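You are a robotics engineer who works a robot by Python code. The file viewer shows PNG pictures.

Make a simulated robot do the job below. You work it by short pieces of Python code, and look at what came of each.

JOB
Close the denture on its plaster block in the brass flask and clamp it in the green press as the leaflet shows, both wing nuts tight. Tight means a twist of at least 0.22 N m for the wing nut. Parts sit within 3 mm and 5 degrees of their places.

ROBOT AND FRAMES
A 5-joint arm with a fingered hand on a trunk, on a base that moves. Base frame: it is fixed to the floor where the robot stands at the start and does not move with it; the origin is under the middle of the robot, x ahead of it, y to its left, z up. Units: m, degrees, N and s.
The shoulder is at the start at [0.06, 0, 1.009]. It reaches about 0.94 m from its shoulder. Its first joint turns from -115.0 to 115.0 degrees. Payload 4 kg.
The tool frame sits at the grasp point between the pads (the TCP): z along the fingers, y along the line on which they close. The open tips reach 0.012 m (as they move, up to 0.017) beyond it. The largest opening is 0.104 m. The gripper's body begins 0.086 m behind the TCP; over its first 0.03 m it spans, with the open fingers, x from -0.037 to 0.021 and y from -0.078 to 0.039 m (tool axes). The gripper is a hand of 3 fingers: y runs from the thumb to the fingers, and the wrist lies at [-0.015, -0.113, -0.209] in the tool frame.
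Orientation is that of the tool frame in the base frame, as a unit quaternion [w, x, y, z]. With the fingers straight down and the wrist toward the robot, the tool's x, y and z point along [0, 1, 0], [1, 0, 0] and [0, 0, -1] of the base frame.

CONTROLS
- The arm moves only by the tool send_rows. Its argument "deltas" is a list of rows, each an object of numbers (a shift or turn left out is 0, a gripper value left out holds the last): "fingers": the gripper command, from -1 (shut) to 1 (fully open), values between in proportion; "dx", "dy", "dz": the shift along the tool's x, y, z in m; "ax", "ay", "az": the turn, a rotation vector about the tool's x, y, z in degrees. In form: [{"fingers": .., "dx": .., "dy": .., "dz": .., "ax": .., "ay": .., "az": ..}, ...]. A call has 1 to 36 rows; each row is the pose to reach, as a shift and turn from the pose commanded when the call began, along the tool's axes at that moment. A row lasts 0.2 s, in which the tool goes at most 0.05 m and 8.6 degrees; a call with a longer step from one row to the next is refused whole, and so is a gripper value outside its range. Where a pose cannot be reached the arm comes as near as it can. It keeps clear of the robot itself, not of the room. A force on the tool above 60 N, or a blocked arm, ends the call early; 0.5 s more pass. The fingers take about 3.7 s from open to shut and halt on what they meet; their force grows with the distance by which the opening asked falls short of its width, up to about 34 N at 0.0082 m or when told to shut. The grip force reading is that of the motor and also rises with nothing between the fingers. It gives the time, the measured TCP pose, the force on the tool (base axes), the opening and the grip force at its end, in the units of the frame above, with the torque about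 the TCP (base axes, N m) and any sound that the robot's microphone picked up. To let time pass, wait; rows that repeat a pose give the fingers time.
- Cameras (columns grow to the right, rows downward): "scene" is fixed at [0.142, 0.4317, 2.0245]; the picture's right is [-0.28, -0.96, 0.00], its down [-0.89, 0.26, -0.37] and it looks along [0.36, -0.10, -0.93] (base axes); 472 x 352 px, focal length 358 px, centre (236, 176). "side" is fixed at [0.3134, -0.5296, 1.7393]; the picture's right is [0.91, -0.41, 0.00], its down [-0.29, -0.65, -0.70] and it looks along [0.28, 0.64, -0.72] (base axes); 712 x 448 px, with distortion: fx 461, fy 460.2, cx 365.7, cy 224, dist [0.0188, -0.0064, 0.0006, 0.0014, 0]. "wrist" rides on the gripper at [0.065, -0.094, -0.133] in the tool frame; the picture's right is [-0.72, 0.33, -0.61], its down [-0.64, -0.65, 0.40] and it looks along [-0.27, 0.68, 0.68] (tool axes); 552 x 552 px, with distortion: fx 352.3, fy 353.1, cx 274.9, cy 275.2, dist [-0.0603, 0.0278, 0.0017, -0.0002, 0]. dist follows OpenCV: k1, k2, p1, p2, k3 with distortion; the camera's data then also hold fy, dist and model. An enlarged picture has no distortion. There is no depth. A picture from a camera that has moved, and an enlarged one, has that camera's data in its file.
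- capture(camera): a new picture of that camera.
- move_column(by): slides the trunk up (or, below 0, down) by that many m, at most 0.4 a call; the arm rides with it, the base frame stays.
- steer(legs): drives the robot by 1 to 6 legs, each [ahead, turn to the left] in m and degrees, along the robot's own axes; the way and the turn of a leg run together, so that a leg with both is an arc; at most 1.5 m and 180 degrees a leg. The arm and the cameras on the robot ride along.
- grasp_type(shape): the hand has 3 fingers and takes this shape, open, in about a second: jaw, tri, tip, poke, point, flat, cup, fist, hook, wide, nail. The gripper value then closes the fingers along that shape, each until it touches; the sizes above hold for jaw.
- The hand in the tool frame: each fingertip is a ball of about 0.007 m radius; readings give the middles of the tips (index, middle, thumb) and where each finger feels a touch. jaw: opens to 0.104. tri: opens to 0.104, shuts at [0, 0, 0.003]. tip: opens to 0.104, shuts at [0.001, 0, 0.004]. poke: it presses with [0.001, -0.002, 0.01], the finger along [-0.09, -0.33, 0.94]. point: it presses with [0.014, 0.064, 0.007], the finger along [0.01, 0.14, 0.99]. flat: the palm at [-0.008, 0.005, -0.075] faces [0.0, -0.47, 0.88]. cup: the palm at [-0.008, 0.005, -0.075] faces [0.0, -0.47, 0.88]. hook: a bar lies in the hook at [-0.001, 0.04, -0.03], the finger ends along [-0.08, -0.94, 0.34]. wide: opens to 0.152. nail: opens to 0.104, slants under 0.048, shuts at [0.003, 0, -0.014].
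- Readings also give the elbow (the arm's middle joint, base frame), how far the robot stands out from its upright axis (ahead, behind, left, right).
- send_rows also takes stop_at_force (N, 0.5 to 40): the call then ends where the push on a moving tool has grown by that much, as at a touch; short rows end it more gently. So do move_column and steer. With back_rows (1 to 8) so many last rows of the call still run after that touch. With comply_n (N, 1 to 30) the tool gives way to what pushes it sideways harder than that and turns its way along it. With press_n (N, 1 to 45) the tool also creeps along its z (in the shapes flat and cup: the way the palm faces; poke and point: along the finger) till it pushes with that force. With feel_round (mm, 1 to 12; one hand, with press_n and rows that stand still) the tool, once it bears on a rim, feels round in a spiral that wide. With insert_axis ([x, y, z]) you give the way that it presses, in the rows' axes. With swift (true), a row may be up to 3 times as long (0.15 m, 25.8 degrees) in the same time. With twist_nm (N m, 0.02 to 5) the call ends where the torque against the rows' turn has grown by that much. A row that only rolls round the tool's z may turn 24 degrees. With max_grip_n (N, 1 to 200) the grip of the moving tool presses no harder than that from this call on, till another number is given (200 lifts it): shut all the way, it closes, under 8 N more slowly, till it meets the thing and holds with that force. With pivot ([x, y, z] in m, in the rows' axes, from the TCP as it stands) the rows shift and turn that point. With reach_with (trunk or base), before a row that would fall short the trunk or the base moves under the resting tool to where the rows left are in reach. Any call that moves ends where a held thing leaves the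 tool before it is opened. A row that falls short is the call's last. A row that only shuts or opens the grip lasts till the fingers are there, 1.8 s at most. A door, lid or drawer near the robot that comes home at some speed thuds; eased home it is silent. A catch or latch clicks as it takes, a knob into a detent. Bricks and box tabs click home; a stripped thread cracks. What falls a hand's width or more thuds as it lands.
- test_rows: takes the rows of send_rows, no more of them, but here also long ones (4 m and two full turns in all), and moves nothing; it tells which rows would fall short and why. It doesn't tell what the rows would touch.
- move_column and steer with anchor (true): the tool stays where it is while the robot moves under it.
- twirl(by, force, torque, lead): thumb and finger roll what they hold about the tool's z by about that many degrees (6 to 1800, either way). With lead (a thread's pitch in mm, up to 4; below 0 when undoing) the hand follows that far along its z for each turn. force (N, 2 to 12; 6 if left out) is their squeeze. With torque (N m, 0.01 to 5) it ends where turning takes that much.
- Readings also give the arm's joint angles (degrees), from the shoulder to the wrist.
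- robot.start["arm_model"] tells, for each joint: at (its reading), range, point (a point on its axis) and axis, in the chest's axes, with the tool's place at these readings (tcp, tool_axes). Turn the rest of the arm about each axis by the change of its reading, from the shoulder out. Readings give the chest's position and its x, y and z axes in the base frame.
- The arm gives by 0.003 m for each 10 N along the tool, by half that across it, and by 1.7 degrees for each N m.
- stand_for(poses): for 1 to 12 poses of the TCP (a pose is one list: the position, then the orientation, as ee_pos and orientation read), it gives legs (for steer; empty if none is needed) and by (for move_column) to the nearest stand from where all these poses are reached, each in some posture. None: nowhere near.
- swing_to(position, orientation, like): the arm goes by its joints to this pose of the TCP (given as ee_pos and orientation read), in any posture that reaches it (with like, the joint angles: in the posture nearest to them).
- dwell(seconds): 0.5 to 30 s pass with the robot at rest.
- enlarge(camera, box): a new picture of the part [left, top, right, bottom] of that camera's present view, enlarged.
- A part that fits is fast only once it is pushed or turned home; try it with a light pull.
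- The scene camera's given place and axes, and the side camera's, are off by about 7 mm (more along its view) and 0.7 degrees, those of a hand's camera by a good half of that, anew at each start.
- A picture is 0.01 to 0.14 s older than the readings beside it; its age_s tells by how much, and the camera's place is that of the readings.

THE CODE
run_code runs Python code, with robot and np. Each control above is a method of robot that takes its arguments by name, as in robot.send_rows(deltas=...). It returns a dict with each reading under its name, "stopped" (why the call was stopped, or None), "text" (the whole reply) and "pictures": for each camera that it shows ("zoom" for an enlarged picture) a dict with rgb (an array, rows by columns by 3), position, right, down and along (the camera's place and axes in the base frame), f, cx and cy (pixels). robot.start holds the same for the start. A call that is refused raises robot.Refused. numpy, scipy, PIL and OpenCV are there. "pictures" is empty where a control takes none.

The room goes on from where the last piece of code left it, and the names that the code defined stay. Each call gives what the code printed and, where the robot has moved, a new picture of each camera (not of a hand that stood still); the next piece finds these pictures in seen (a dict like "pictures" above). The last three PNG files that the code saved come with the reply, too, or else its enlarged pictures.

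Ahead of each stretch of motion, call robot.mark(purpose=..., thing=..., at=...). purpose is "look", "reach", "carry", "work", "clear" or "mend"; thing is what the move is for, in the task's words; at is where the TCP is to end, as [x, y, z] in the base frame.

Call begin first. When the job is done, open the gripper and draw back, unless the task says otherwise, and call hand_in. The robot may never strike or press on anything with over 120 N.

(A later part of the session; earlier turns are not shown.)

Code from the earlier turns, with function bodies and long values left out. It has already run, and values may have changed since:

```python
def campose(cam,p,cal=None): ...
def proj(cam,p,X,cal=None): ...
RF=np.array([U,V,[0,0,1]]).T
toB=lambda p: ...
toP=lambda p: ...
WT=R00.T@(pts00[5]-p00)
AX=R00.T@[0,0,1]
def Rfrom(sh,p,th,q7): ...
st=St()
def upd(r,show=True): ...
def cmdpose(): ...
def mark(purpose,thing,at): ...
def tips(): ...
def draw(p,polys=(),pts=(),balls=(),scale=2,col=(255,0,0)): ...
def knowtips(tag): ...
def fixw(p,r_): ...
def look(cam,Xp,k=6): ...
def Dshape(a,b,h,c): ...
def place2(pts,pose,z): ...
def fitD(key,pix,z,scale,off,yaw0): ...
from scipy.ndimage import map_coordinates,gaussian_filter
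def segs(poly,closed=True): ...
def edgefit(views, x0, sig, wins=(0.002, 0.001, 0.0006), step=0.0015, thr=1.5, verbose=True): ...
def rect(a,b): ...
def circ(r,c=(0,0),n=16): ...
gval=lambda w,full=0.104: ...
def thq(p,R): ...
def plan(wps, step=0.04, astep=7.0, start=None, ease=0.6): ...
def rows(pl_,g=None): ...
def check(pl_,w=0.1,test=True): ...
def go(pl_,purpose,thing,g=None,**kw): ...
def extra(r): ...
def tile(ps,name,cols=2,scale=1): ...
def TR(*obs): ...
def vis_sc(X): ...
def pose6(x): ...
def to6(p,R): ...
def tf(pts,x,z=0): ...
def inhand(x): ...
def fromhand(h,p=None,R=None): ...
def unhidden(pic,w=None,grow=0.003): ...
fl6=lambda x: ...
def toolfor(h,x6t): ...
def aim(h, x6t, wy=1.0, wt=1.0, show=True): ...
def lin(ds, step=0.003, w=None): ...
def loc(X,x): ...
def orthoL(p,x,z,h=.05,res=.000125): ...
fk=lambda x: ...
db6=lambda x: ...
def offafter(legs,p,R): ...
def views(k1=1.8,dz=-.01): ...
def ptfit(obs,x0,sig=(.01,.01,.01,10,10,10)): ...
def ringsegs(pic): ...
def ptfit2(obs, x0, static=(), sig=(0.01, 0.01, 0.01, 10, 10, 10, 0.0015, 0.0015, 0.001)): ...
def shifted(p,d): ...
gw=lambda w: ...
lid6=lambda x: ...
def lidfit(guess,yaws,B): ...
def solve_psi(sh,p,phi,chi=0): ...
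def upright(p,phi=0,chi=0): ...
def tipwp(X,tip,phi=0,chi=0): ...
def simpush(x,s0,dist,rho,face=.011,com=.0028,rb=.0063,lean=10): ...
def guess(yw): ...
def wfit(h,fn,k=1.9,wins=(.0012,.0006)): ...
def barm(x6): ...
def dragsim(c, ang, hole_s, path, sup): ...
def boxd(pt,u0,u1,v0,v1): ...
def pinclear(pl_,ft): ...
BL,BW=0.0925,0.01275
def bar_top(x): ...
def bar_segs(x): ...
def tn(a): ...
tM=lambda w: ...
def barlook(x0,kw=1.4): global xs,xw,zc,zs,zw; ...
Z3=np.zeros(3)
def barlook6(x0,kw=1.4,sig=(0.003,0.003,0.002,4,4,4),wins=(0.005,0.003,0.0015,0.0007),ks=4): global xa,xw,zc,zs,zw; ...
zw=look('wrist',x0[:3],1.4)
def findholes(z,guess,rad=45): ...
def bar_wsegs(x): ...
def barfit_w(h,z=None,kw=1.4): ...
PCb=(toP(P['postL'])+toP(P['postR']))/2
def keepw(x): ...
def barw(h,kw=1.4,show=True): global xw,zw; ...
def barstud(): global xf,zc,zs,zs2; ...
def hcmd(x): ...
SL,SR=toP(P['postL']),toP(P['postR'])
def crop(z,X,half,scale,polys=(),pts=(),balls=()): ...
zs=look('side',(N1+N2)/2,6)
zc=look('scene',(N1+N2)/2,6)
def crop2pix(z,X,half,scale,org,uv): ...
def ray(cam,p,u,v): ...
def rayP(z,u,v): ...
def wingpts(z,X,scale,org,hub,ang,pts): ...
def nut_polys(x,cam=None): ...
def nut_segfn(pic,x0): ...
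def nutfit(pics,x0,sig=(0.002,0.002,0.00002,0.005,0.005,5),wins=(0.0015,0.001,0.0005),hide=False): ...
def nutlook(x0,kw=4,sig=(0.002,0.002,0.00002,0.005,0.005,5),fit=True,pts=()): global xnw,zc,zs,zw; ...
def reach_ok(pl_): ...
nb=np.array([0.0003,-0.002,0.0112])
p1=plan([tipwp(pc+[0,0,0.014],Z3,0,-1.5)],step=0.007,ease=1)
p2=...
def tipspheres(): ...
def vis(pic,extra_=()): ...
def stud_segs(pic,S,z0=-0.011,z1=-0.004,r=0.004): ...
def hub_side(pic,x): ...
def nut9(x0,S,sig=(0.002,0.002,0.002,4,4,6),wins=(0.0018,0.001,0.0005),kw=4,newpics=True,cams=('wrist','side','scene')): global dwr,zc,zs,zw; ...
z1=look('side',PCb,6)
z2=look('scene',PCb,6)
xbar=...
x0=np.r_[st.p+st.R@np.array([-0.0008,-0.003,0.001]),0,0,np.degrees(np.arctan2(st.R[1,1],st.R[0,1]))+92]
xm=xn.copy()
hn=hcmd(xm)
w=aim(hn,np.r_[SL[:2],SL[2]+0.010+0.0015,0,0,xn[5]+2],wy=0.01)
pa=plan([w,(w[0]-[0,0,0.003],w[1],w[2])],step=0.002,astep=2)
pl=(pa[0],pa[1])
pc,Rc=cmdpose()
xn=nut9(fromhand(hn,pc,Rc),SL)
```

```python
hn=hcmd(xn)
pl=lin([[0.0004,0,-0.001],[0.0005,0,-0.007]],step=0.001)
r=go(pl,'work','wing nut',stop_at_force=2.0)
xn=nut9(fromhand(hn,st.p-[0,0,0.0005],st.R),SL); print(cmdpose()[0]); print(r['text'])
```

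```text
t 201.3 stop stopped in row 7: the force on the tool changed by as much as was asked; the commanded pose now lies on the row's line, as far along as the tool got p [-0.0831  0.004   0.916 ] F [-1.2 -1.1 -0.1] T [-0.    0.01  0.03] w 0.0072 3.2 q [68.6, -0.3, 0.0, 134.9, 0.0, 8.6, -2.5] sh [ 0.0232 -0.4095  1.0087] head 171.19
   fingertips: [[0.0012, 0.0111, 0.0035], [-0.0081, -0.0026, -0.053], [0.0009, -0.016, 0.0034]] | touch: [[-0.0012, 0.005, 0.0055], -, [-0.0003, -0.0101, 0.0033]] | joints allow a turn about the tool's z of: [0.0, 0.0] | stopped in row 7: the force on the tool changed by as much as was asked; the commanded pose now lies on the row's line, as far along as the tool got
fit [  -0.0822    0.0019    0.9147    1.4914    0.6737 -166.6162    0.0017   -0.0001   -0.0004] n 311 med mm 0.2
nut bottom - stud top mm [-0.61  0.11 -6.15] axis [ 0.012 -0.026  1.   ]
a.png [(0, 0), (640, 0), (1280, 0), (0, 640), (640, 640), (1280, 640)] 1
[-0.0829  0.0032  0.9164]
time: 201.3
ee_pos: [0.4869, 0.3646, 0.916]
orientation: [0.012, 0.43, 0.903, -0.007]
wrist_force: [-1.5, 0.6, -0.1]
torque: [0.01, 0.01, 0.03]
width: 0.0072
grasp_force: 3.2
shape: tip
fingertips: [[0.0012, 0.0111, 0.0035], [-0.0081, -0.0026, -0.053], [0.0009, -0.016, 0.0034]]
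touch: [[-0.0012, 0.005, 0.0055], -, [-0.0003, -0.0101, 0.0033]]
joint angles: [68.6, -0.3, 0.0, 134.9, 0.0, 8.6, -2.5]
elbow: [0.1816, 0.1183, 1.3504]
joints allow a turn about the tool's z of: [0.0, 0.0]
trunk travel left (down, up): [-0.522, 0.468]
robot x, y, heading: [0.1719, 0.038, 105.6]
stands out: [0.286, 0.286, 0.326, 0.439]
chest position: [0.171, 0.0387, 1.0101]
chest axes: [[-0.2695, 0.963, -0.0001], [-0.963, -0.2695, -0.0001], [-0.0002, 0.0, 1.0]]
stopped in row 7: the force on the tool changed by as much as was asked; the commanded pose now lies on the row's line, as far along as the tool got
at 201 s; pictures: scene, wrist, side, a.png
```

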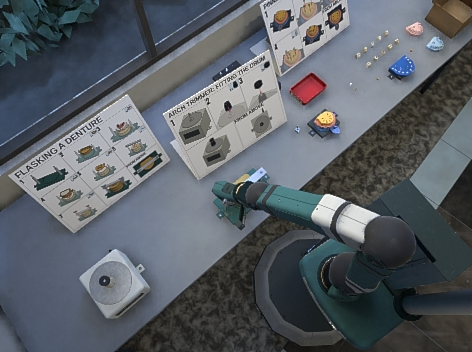

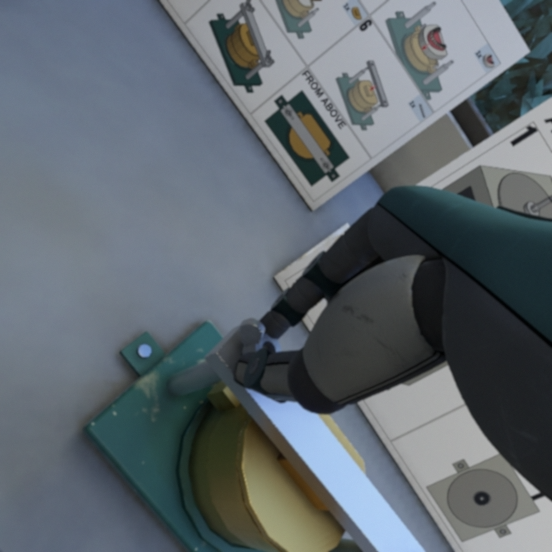

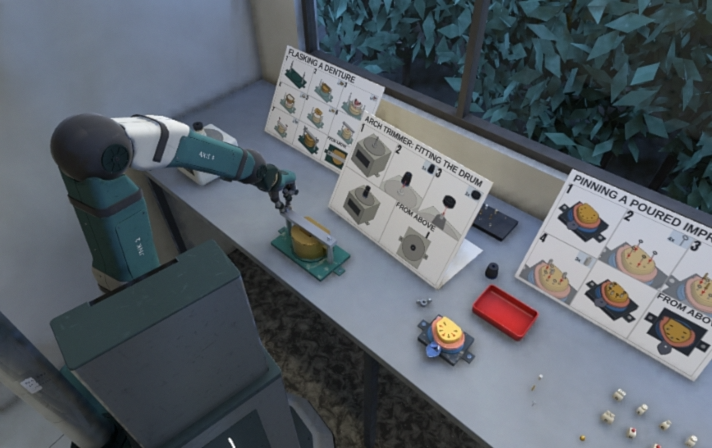

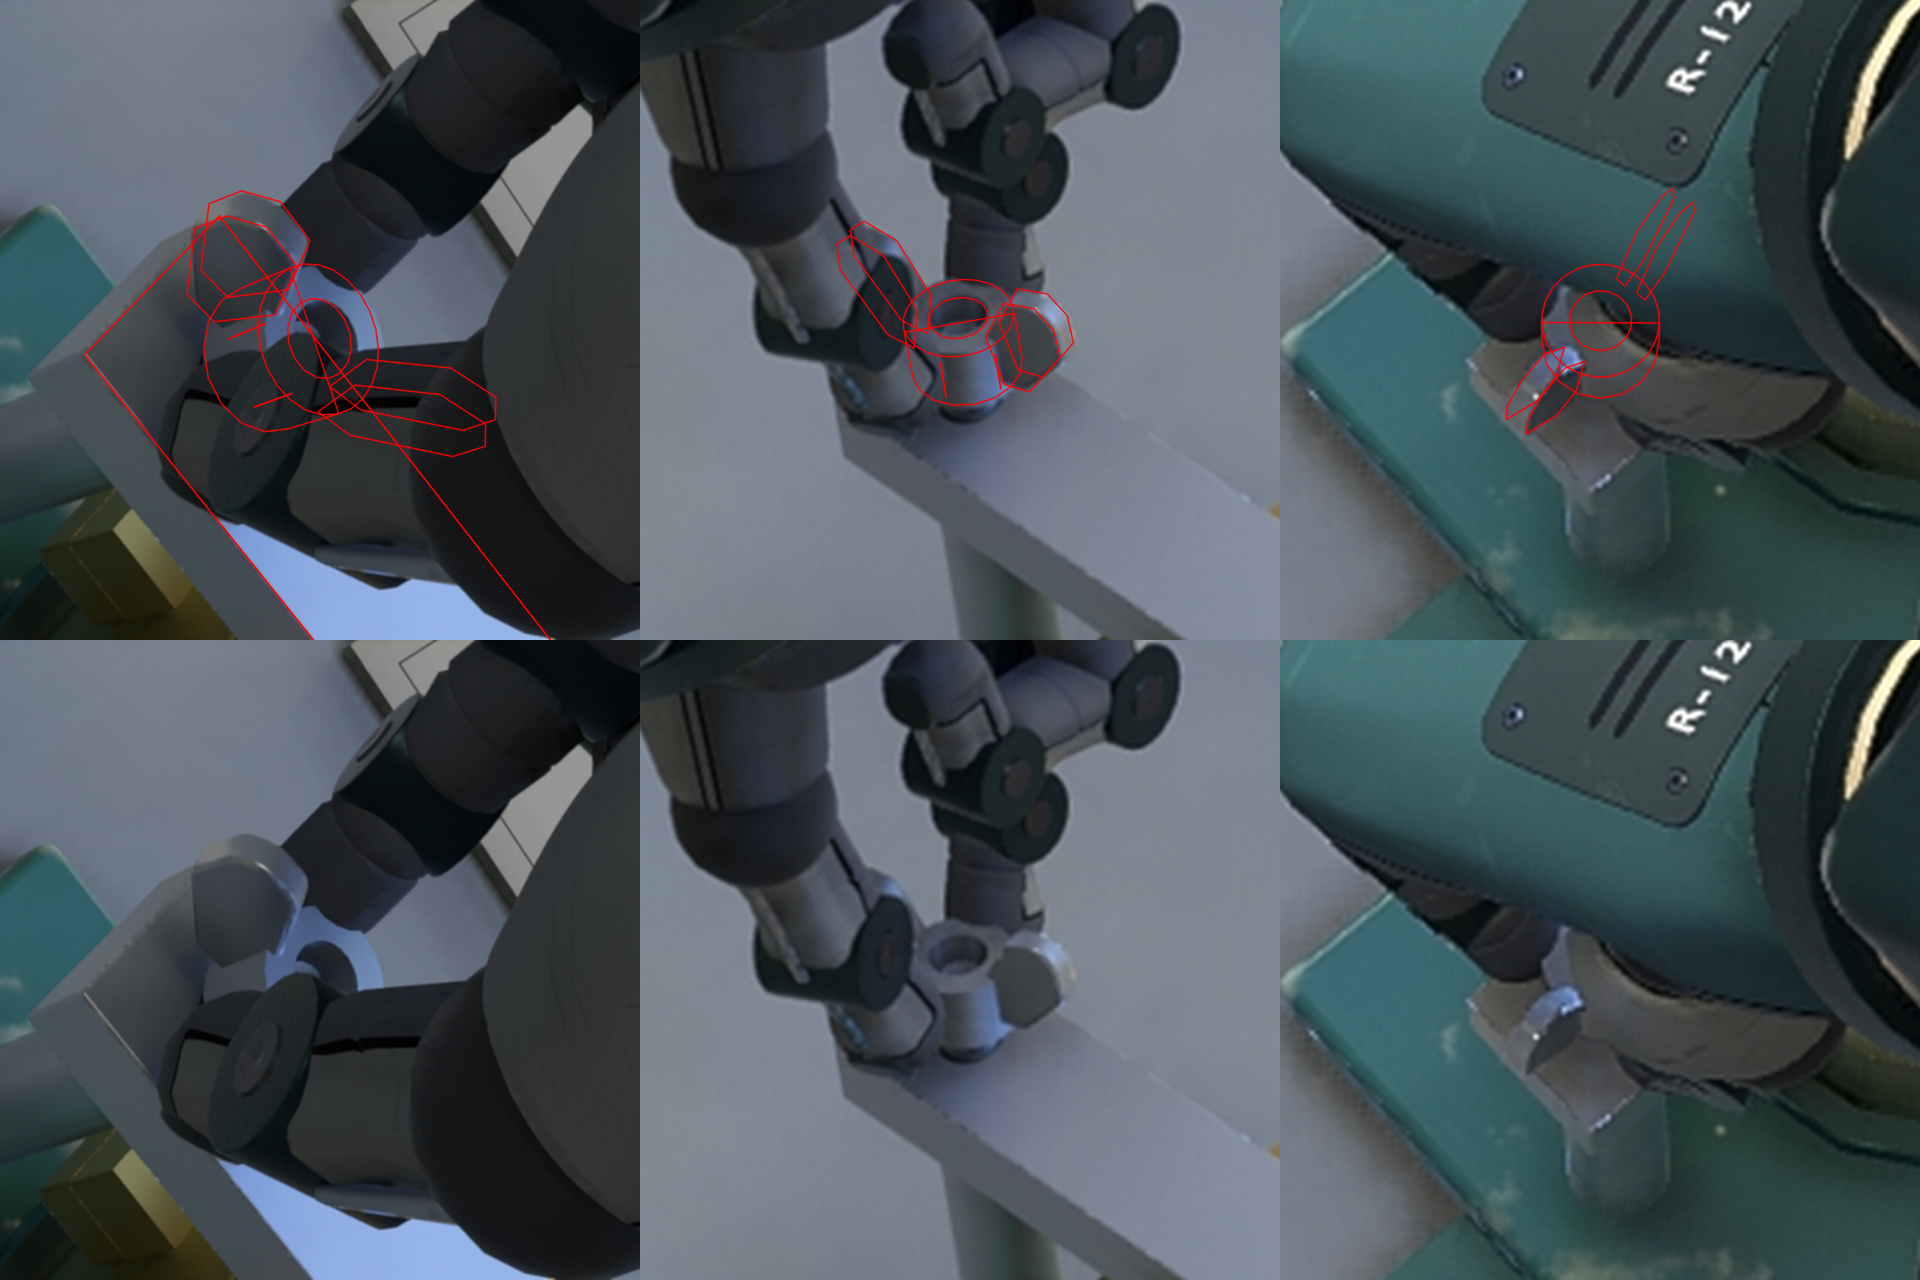

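```python
hn=hcmd(xn)
mark('work','wing nut',st.p-[0,0,0.001])
r=upd(robot.send_rows(deltas=[{}]*4,press_n=3)); extra(r)
xn=nut9(fromhand(hn,st.p,st.R),SL); print(cmdpose()[0])
```

```text
t 202.6 stop None p [-0.083   0.0041  0.9157] F [-4.2 -1.5  1.5] T [0.   0.   0.01] w 0.0085 4.8 q [68.6, -0.2, 0.0, 134.9, 0.0, 8.4, -2.6] sh [ 0.0234 -0.4099  1.0088] head 171.19
   mean force: [-2.27, 2.14, 1.55] | fingertips: [[0.0005, 0.0086, 0.004], [-0.0079, -0.003, -0.0562], [0.0009, -0.016, 0.0034]] | touch: [[-0.0007, 0.0049, 0.0043], -, [-0.0014, -0.0115, 0.0035]] | joints allow a turn about the tool's z of: [0.0, 0.0]
fit [  -0.0822    0.0019    0.915     1.4716    1.9644 -166.1374    0.0016    0.0009   -0.0016] n 305 med mm 0.2
nut bottom - stud top mm [-0.91  0.16 -5.91] axis [ 0.034 -0.026  0.999]
a.png [(0, 0), (640, 0), (1280, 0), (0, 640), (640, 640), (1280, 640)] 1
[-0.0828  0.0039  0.9145]
at 203 s; pictures: scene, wrist, side, a.png
```

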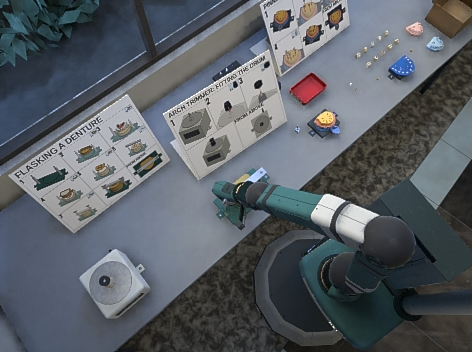

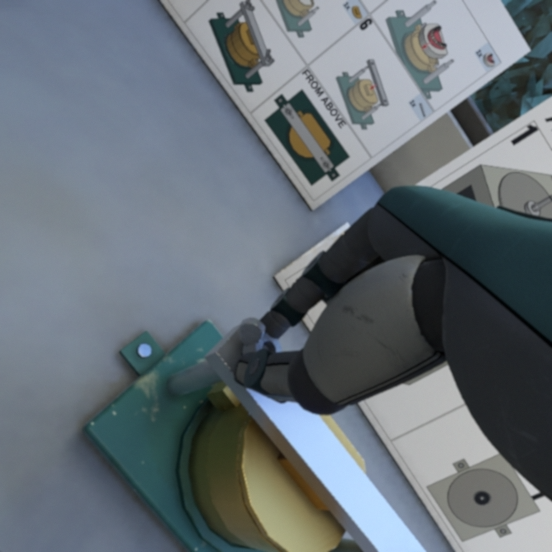

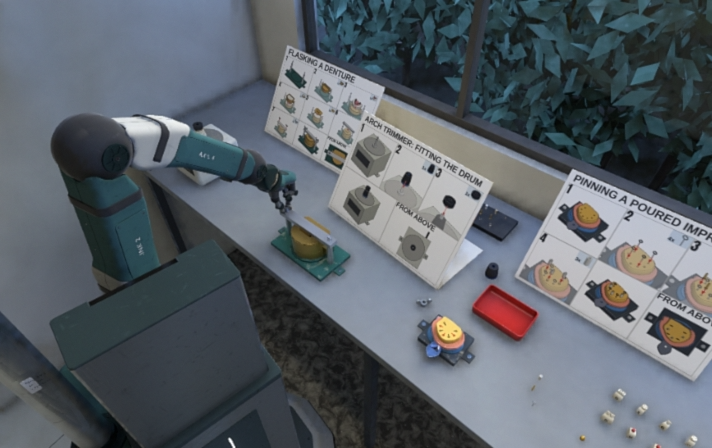

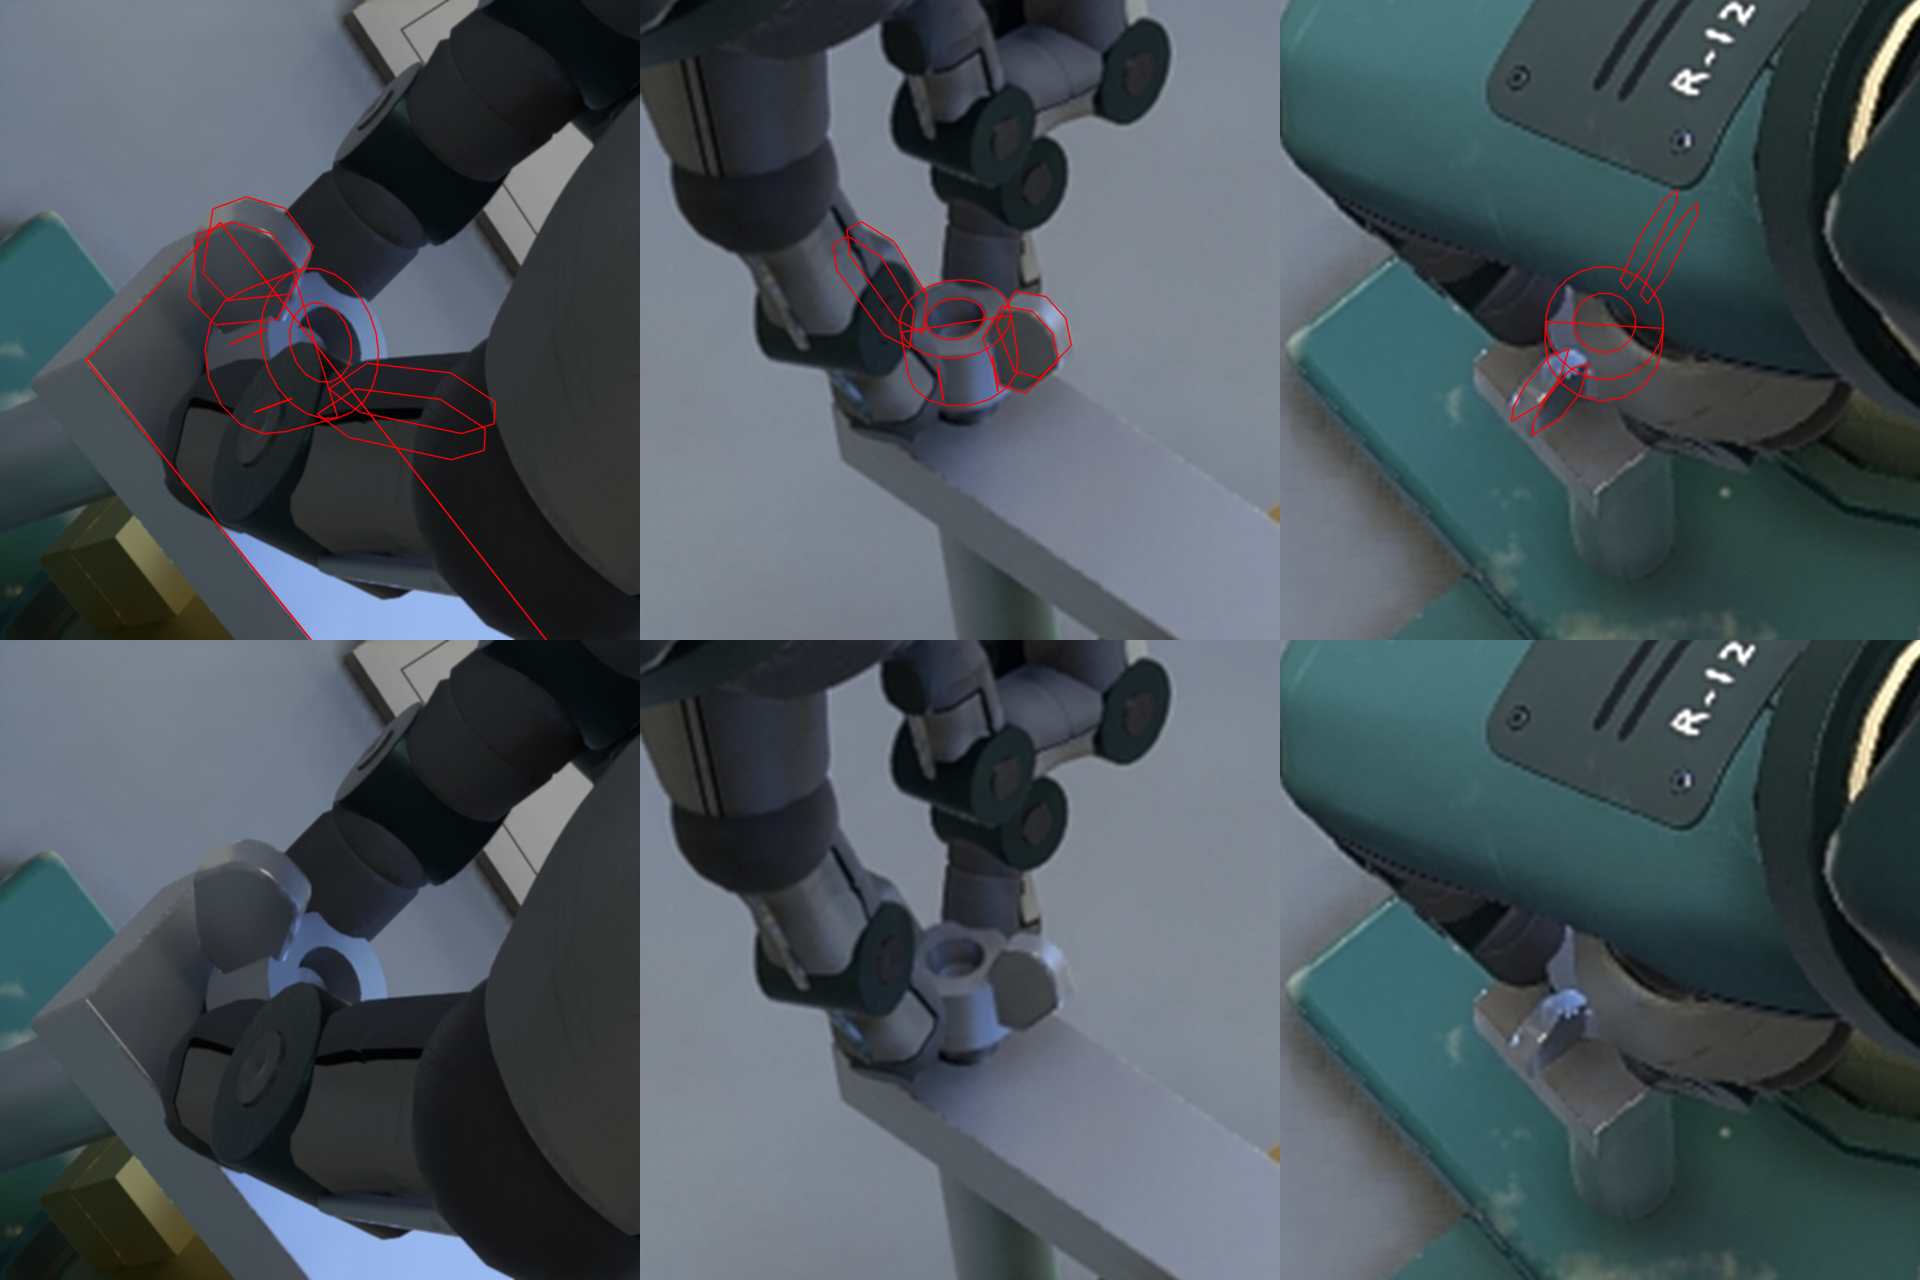

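```python
WS=0.044
pc,Rc=cmdpose()
p1=lin([[0,0,0.001]],step=0.002)
r=go((p1[0],p1[1]*2),'work','wing nut',g=gval(WS),max_grip_n=200)
xn=nut9(xn,SL)
tipI=np.array(st.r['fingertips'][0]); print(tipI,tips()[0])
```

```text
t 203.5 stop None p [-0.0826  0.0043  0.9153] F [ 0.3 -0.9  0.2] T [ 0.01 -0.    0.02] w 0.0379 0.0 q [68.7, -0.2, 0.0, 134.9, 0.0, 8.4, -2.6] sh [ 0.0228 -0.41    1.0084] head 171.16
   fingertips: [[-0.0003, 0.0274, 0.0048], [-0.0077, -0.0033, -0.0528], [0.0004, -0.0299, 0.0029]] | joints allow a turn about the tool's z of: [0.0, 0.0]
fit [  -0.082     0.0015    0.9155    2.1069   -0.5057 -167.5041    0.0008   -0.0005    0.0001] n 452 med mm 0.2
nut bottom - stud top mm [-0.23 -0.12 -5.33] axis [-0.009 -0.037  0.999]
a.png [(0, 0), (640, 0), (1280, 0), (0, 640), (640, 640), (1280, 640)] 1
[-0.0003  0.0274  0.0048] [-0.089   0.0309  0.9104]
at 204 s; pictures: scene, wrist, side, a.png
```

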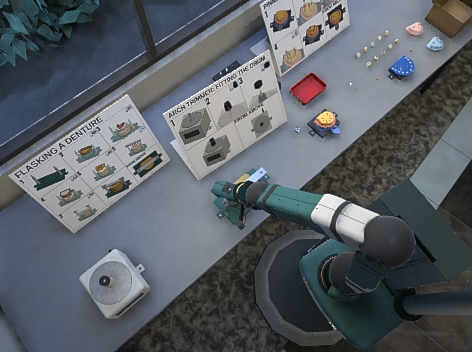

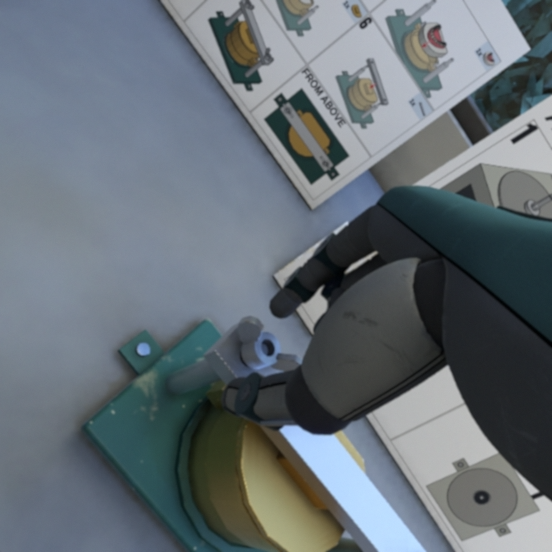

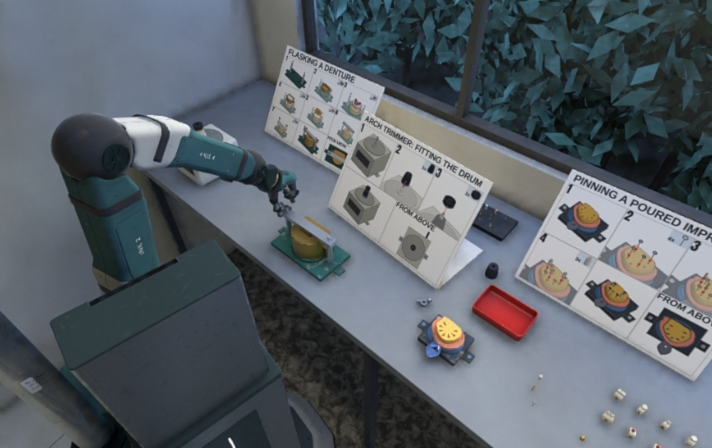

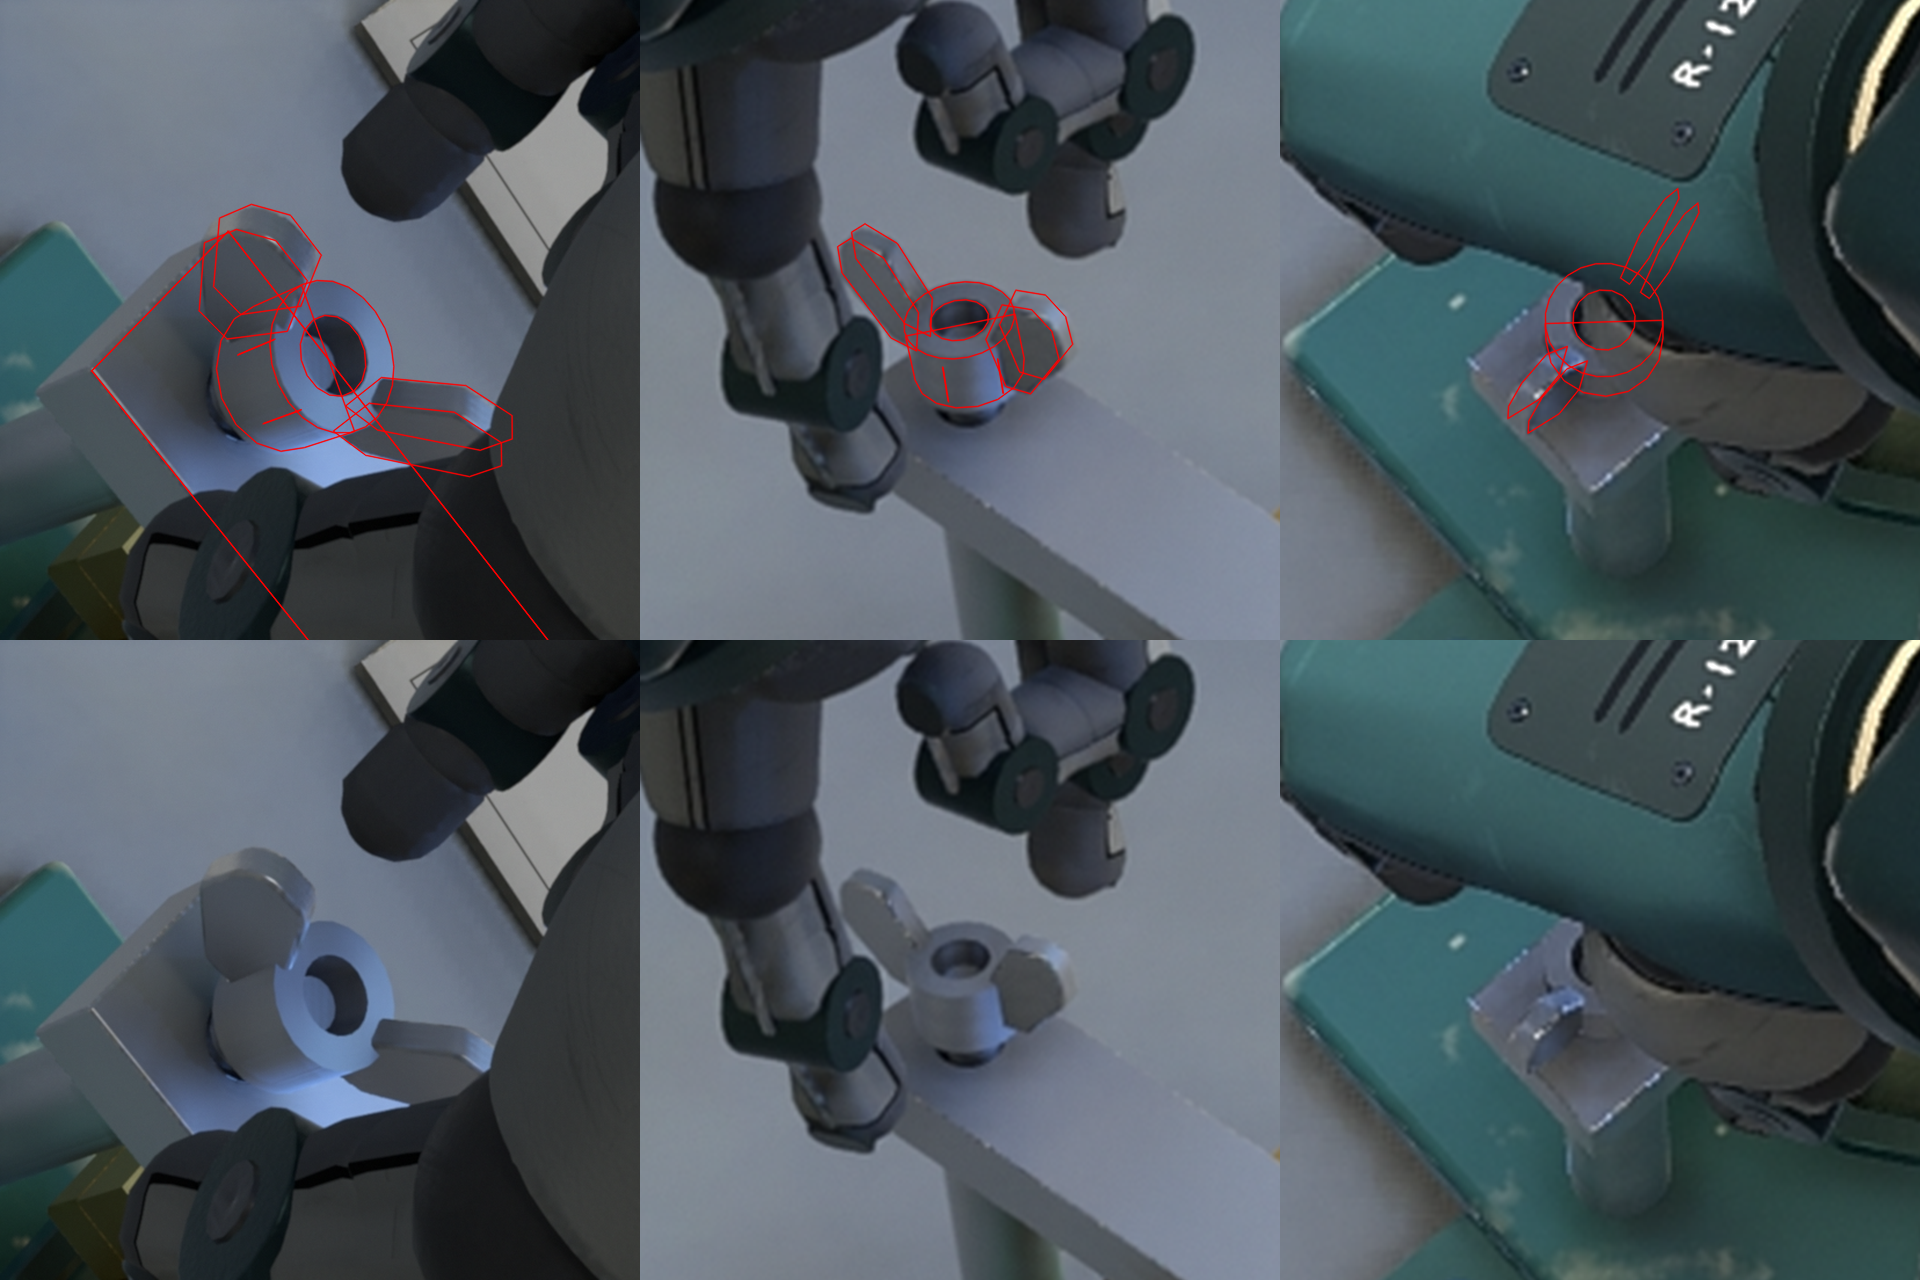

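```python
tipI=np.array([0.0002,0.0275,0.0044])
def circle_pl(S,angs,zs_,rs,phi=0,chi=0,tip=None,start=None):
    s=start or cmdpose(); out=[]; tip=tipI if tip is None else tip
    for a,z,r_,ph,ch in np.broadcast(angs,zs_,rs,phi,chi):
        X=np.array([S[0]+r_*np.cos(np.radians(a)),S[1]+r_*np.sin(np.radians(a)),z]); w=tipwp(X,tip,ph,ch); out.append((w[0],Rfrom(st.sh,*w)))
    return s,out
def twist(S,mean=False):
    F=np.array(st.r['mean force'])@RF if mean and 'mean force' in st.r else st.F
    t=tips()[0]; d=t-S
    print('tip r',round(np.hypot(d[0],d[1])*1000,1),'ang',round(np.degrees(np.arctan2(d[1],d[0])),1),'z',round(t[2],4),'F',F.round(1),'twist from force at tip',round(np.cross(d,F)[2],3),'with torque',round((np.cross(st.p-S,F)+st.T)[2],3))
angs=np.r_[98,88,74,58,np.arange(40,-321,-20)]
rs=np.r_[0.026,0.022,0.019,0.017,np.full(len(angs)-4,0.0168)]
zz=np.r_[0.9135,0.9165,0.9185,0.919,0.919+(angs[4:]-40)/360*0.00125]
pl=circle_pl(SL,angs,zz,rs)
if check(pl,0.04):
    r=go(pl,'work','wing nut',stop_at_force=7); twist(SL)
    xn=nut9(np.r_[SL[:2],xn[2]-0.001,0,0,xn[5]],SL,sig=(0.001,0.001,0.002,2,2,10),wins=(0.003,0.002,0.001,0.0005))
```

```text
23 rows ok True qmin [ 67.  -9. 136.   9.  -0.] qmax [ 71.  -1. 142.  10.  -0.] {'postL': (-0.001, 'fing')}
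every row is in reach
t 209.2 stop None p [-0.0644 -0.0127  0.9226] F [-3.   1.1 -0.7] T [0.02 0.   0.05] w 0.0451 0.1 q [70.8, -4.5, 0.0, 138.6, 0.0, 8.7, 0.0] sh [ 0.0236 -0.4089  1.01  ] head 171.18
   fingertips: [[-0.0002, 0.0302, 0.0042], [-0.0093, -0.004, -0.0465], [0.0004, -0.0299, 0.0029]] | touch: [[-0.0016, 0.0256, 0.0034], -, -] | joints allow a turn about the tool's z of: [0.0, 0.0]
tip r 19.3 ang 51.4 z 0.9185 F [-3.   1.1 -0.7] twist from force at tip 0.059 with torque 0.026
fit [  -0.0806    0.0008    0.9154   -1.2564   -2.9817 -165.0048   -0.0003   -0.0003    0.001 ] n 438 med mm 0.16
nut bottom - stud top mm [ 1.57 -1.47 -5.48] axis [-0.052  0.022  0.998]
a.png [(0, 0), (640, 0), (1280, 0), (0, 640), (640, 640), (1280, 640)] 1
at 209 s; pictures: scene, wrist, side, a.png
```

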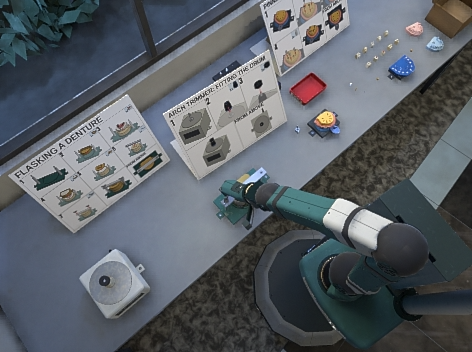

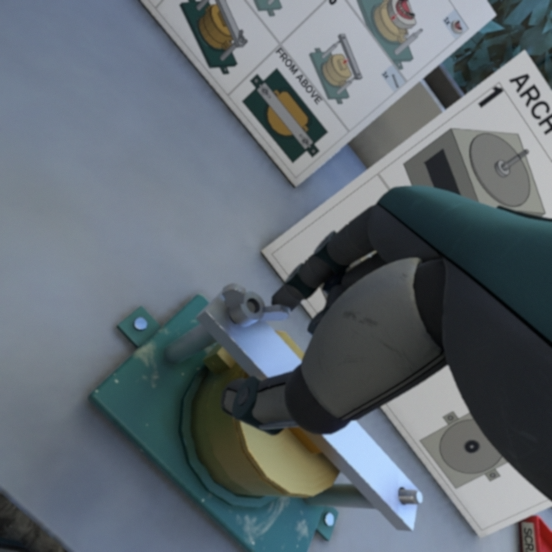

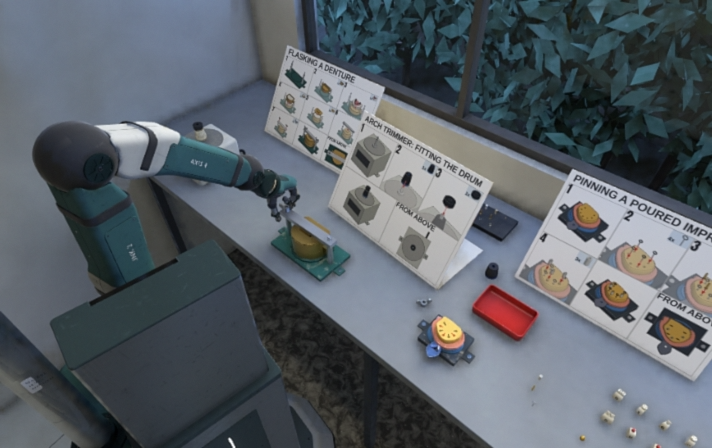

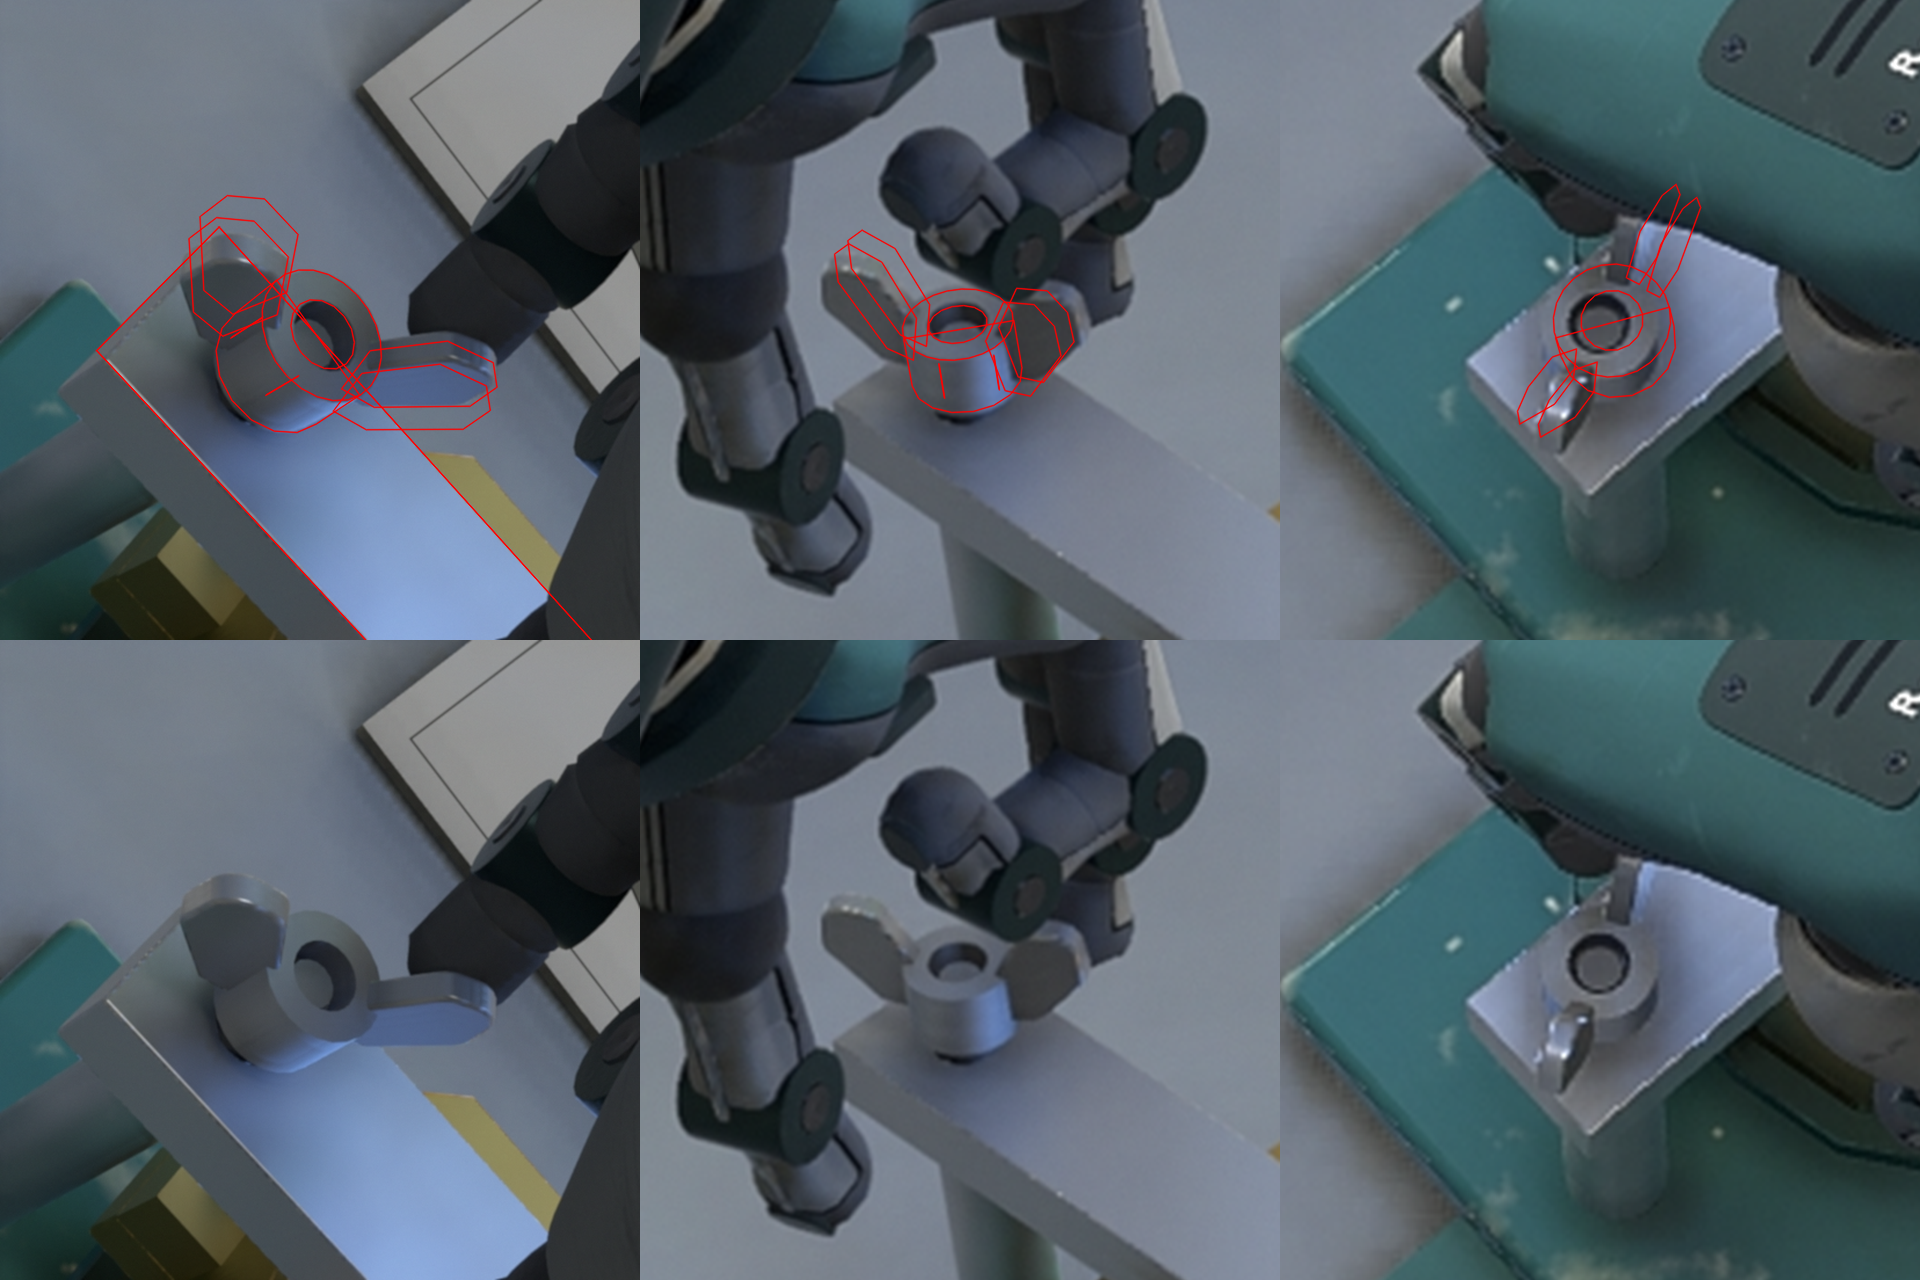

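```python
def nut_on(S,z0,yaws,kw=4,show=True):
    global zs,zc,zw,dwr
    X=np.r_[S[:2],z0]; zs=look('side',S,6); zc=look('scene',S,6); zw=look('wrist',S,kw)
    G={z['cam']:(lambda g:np.sqrt(sum(np.hypot(*np.gradient(g[...,c]))**2 for c in range(3))))(gaussian_filter(z['rgb'].astype(float),(1,1,0))) for z in (zs,zc)}
    Vs={z['cam']:vis(z) for z in (zs,zc,zw)}; best=(-1,)
    for ya in yaws:
        for dz in (-0.001,-0.0005,0,0.0005,0.001):
            x=np.r_[X+[0,0,dz],0,0,ya]; sc=[]
            for z in (zs,zc):
                sg=np.array(nut_segfn(z,x)(x))[40:]; Q=np.concatenate([sg[:,0]*(1-t)+sg[:,1]*t for t in (0.2,0.5,0.8)]); Q=Q[Vs[z['cam']](Q)]
                if len(Q): q=proj(z['cam'],z,toB(Q)); sc+=list(np.minimum(map_coordinates(G[z['cam']],[q[:,1],q[:,0]],order=1),12))
            if len(sc) and np.mean(sc)>best[0]: best=(np.mean(sc),x)
    x0=best[1]; V=[]
    for z in (zw,zs,zc):
        f=nut_segfn(z,x0); hs=hub_side(z,x0); isw=z['cam']=='wrist'
        V.append((z,(lambda x,f=f,hs=hs,isw=isw:(lambda y:f(y)+list(segs(tf(hs,y),closed=False)))(np.r_[np.r_[S[:2],x[0]]+(x[2:] if isw else 0),0,0,x[1]])),Vs[z['cam']]))
    stat=np.array(list(segs(tf(rect(BL,BW),xbar,0.0))))
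    V.append((zw,lambda x:stat+x[2:],vis(zw,[(X-[0,0,0.004],0.0105)]+[(q,0.009) for q in tf(np.array([[0.014,0,0.003],[-0.014,0,0.003]]),x0)])))
    y=edgefit(V,np.r_[x0[2],x0[5],0,0,0],[0.001,5,0.001,0.001,0.0007],wins=(0.002,0.001,0.0005),step=0.001,thr=0.8); dwr=y[2:]
    x=np.r_[S[:2],y[0],0,0,y[1]]; xw_=np.r_[x[:3]+dwr,x[3:]]
    print('hub top',round(y[0],4),'gap to bar mm',round((y[0]-0.010-xbar[2])*1000,2),'wing',round(y[1]%360,1))
    pl_=lambda z,y:nut_polys(y)+[tf(hub_side(z,y),y)]
    if show: tile([draw(zw,polys=pl_(zw,xw_)+[s+dwr for s in stat],scale=1.16)[:640,:640],crop(zs,S,320,3,pl_(zs,x))[0],crop(zc,S,320,4,pl_(zc,x))[0],
          draw(zw,scale=1.16)[:640,:640],crop(zs,S,320,3)[0],crop(zc,S,320,4)[0]],'a.png',3)
    return x
xn=nut_on(SL,0.914,np.arange(10,45,2))
```

```text
fit [ 0.9133 29.1794  0.0013 -0.0006  0.0015] n 579 med mm 0.2
hub top 0.9133 gap to bar mm 3.98 wing 29.2
a.png [(0, 0), (640, 0), (1280, 0), (0, 640), (640, 640), (1280, 640)] 1
at 209 s; pictures: a.png
```

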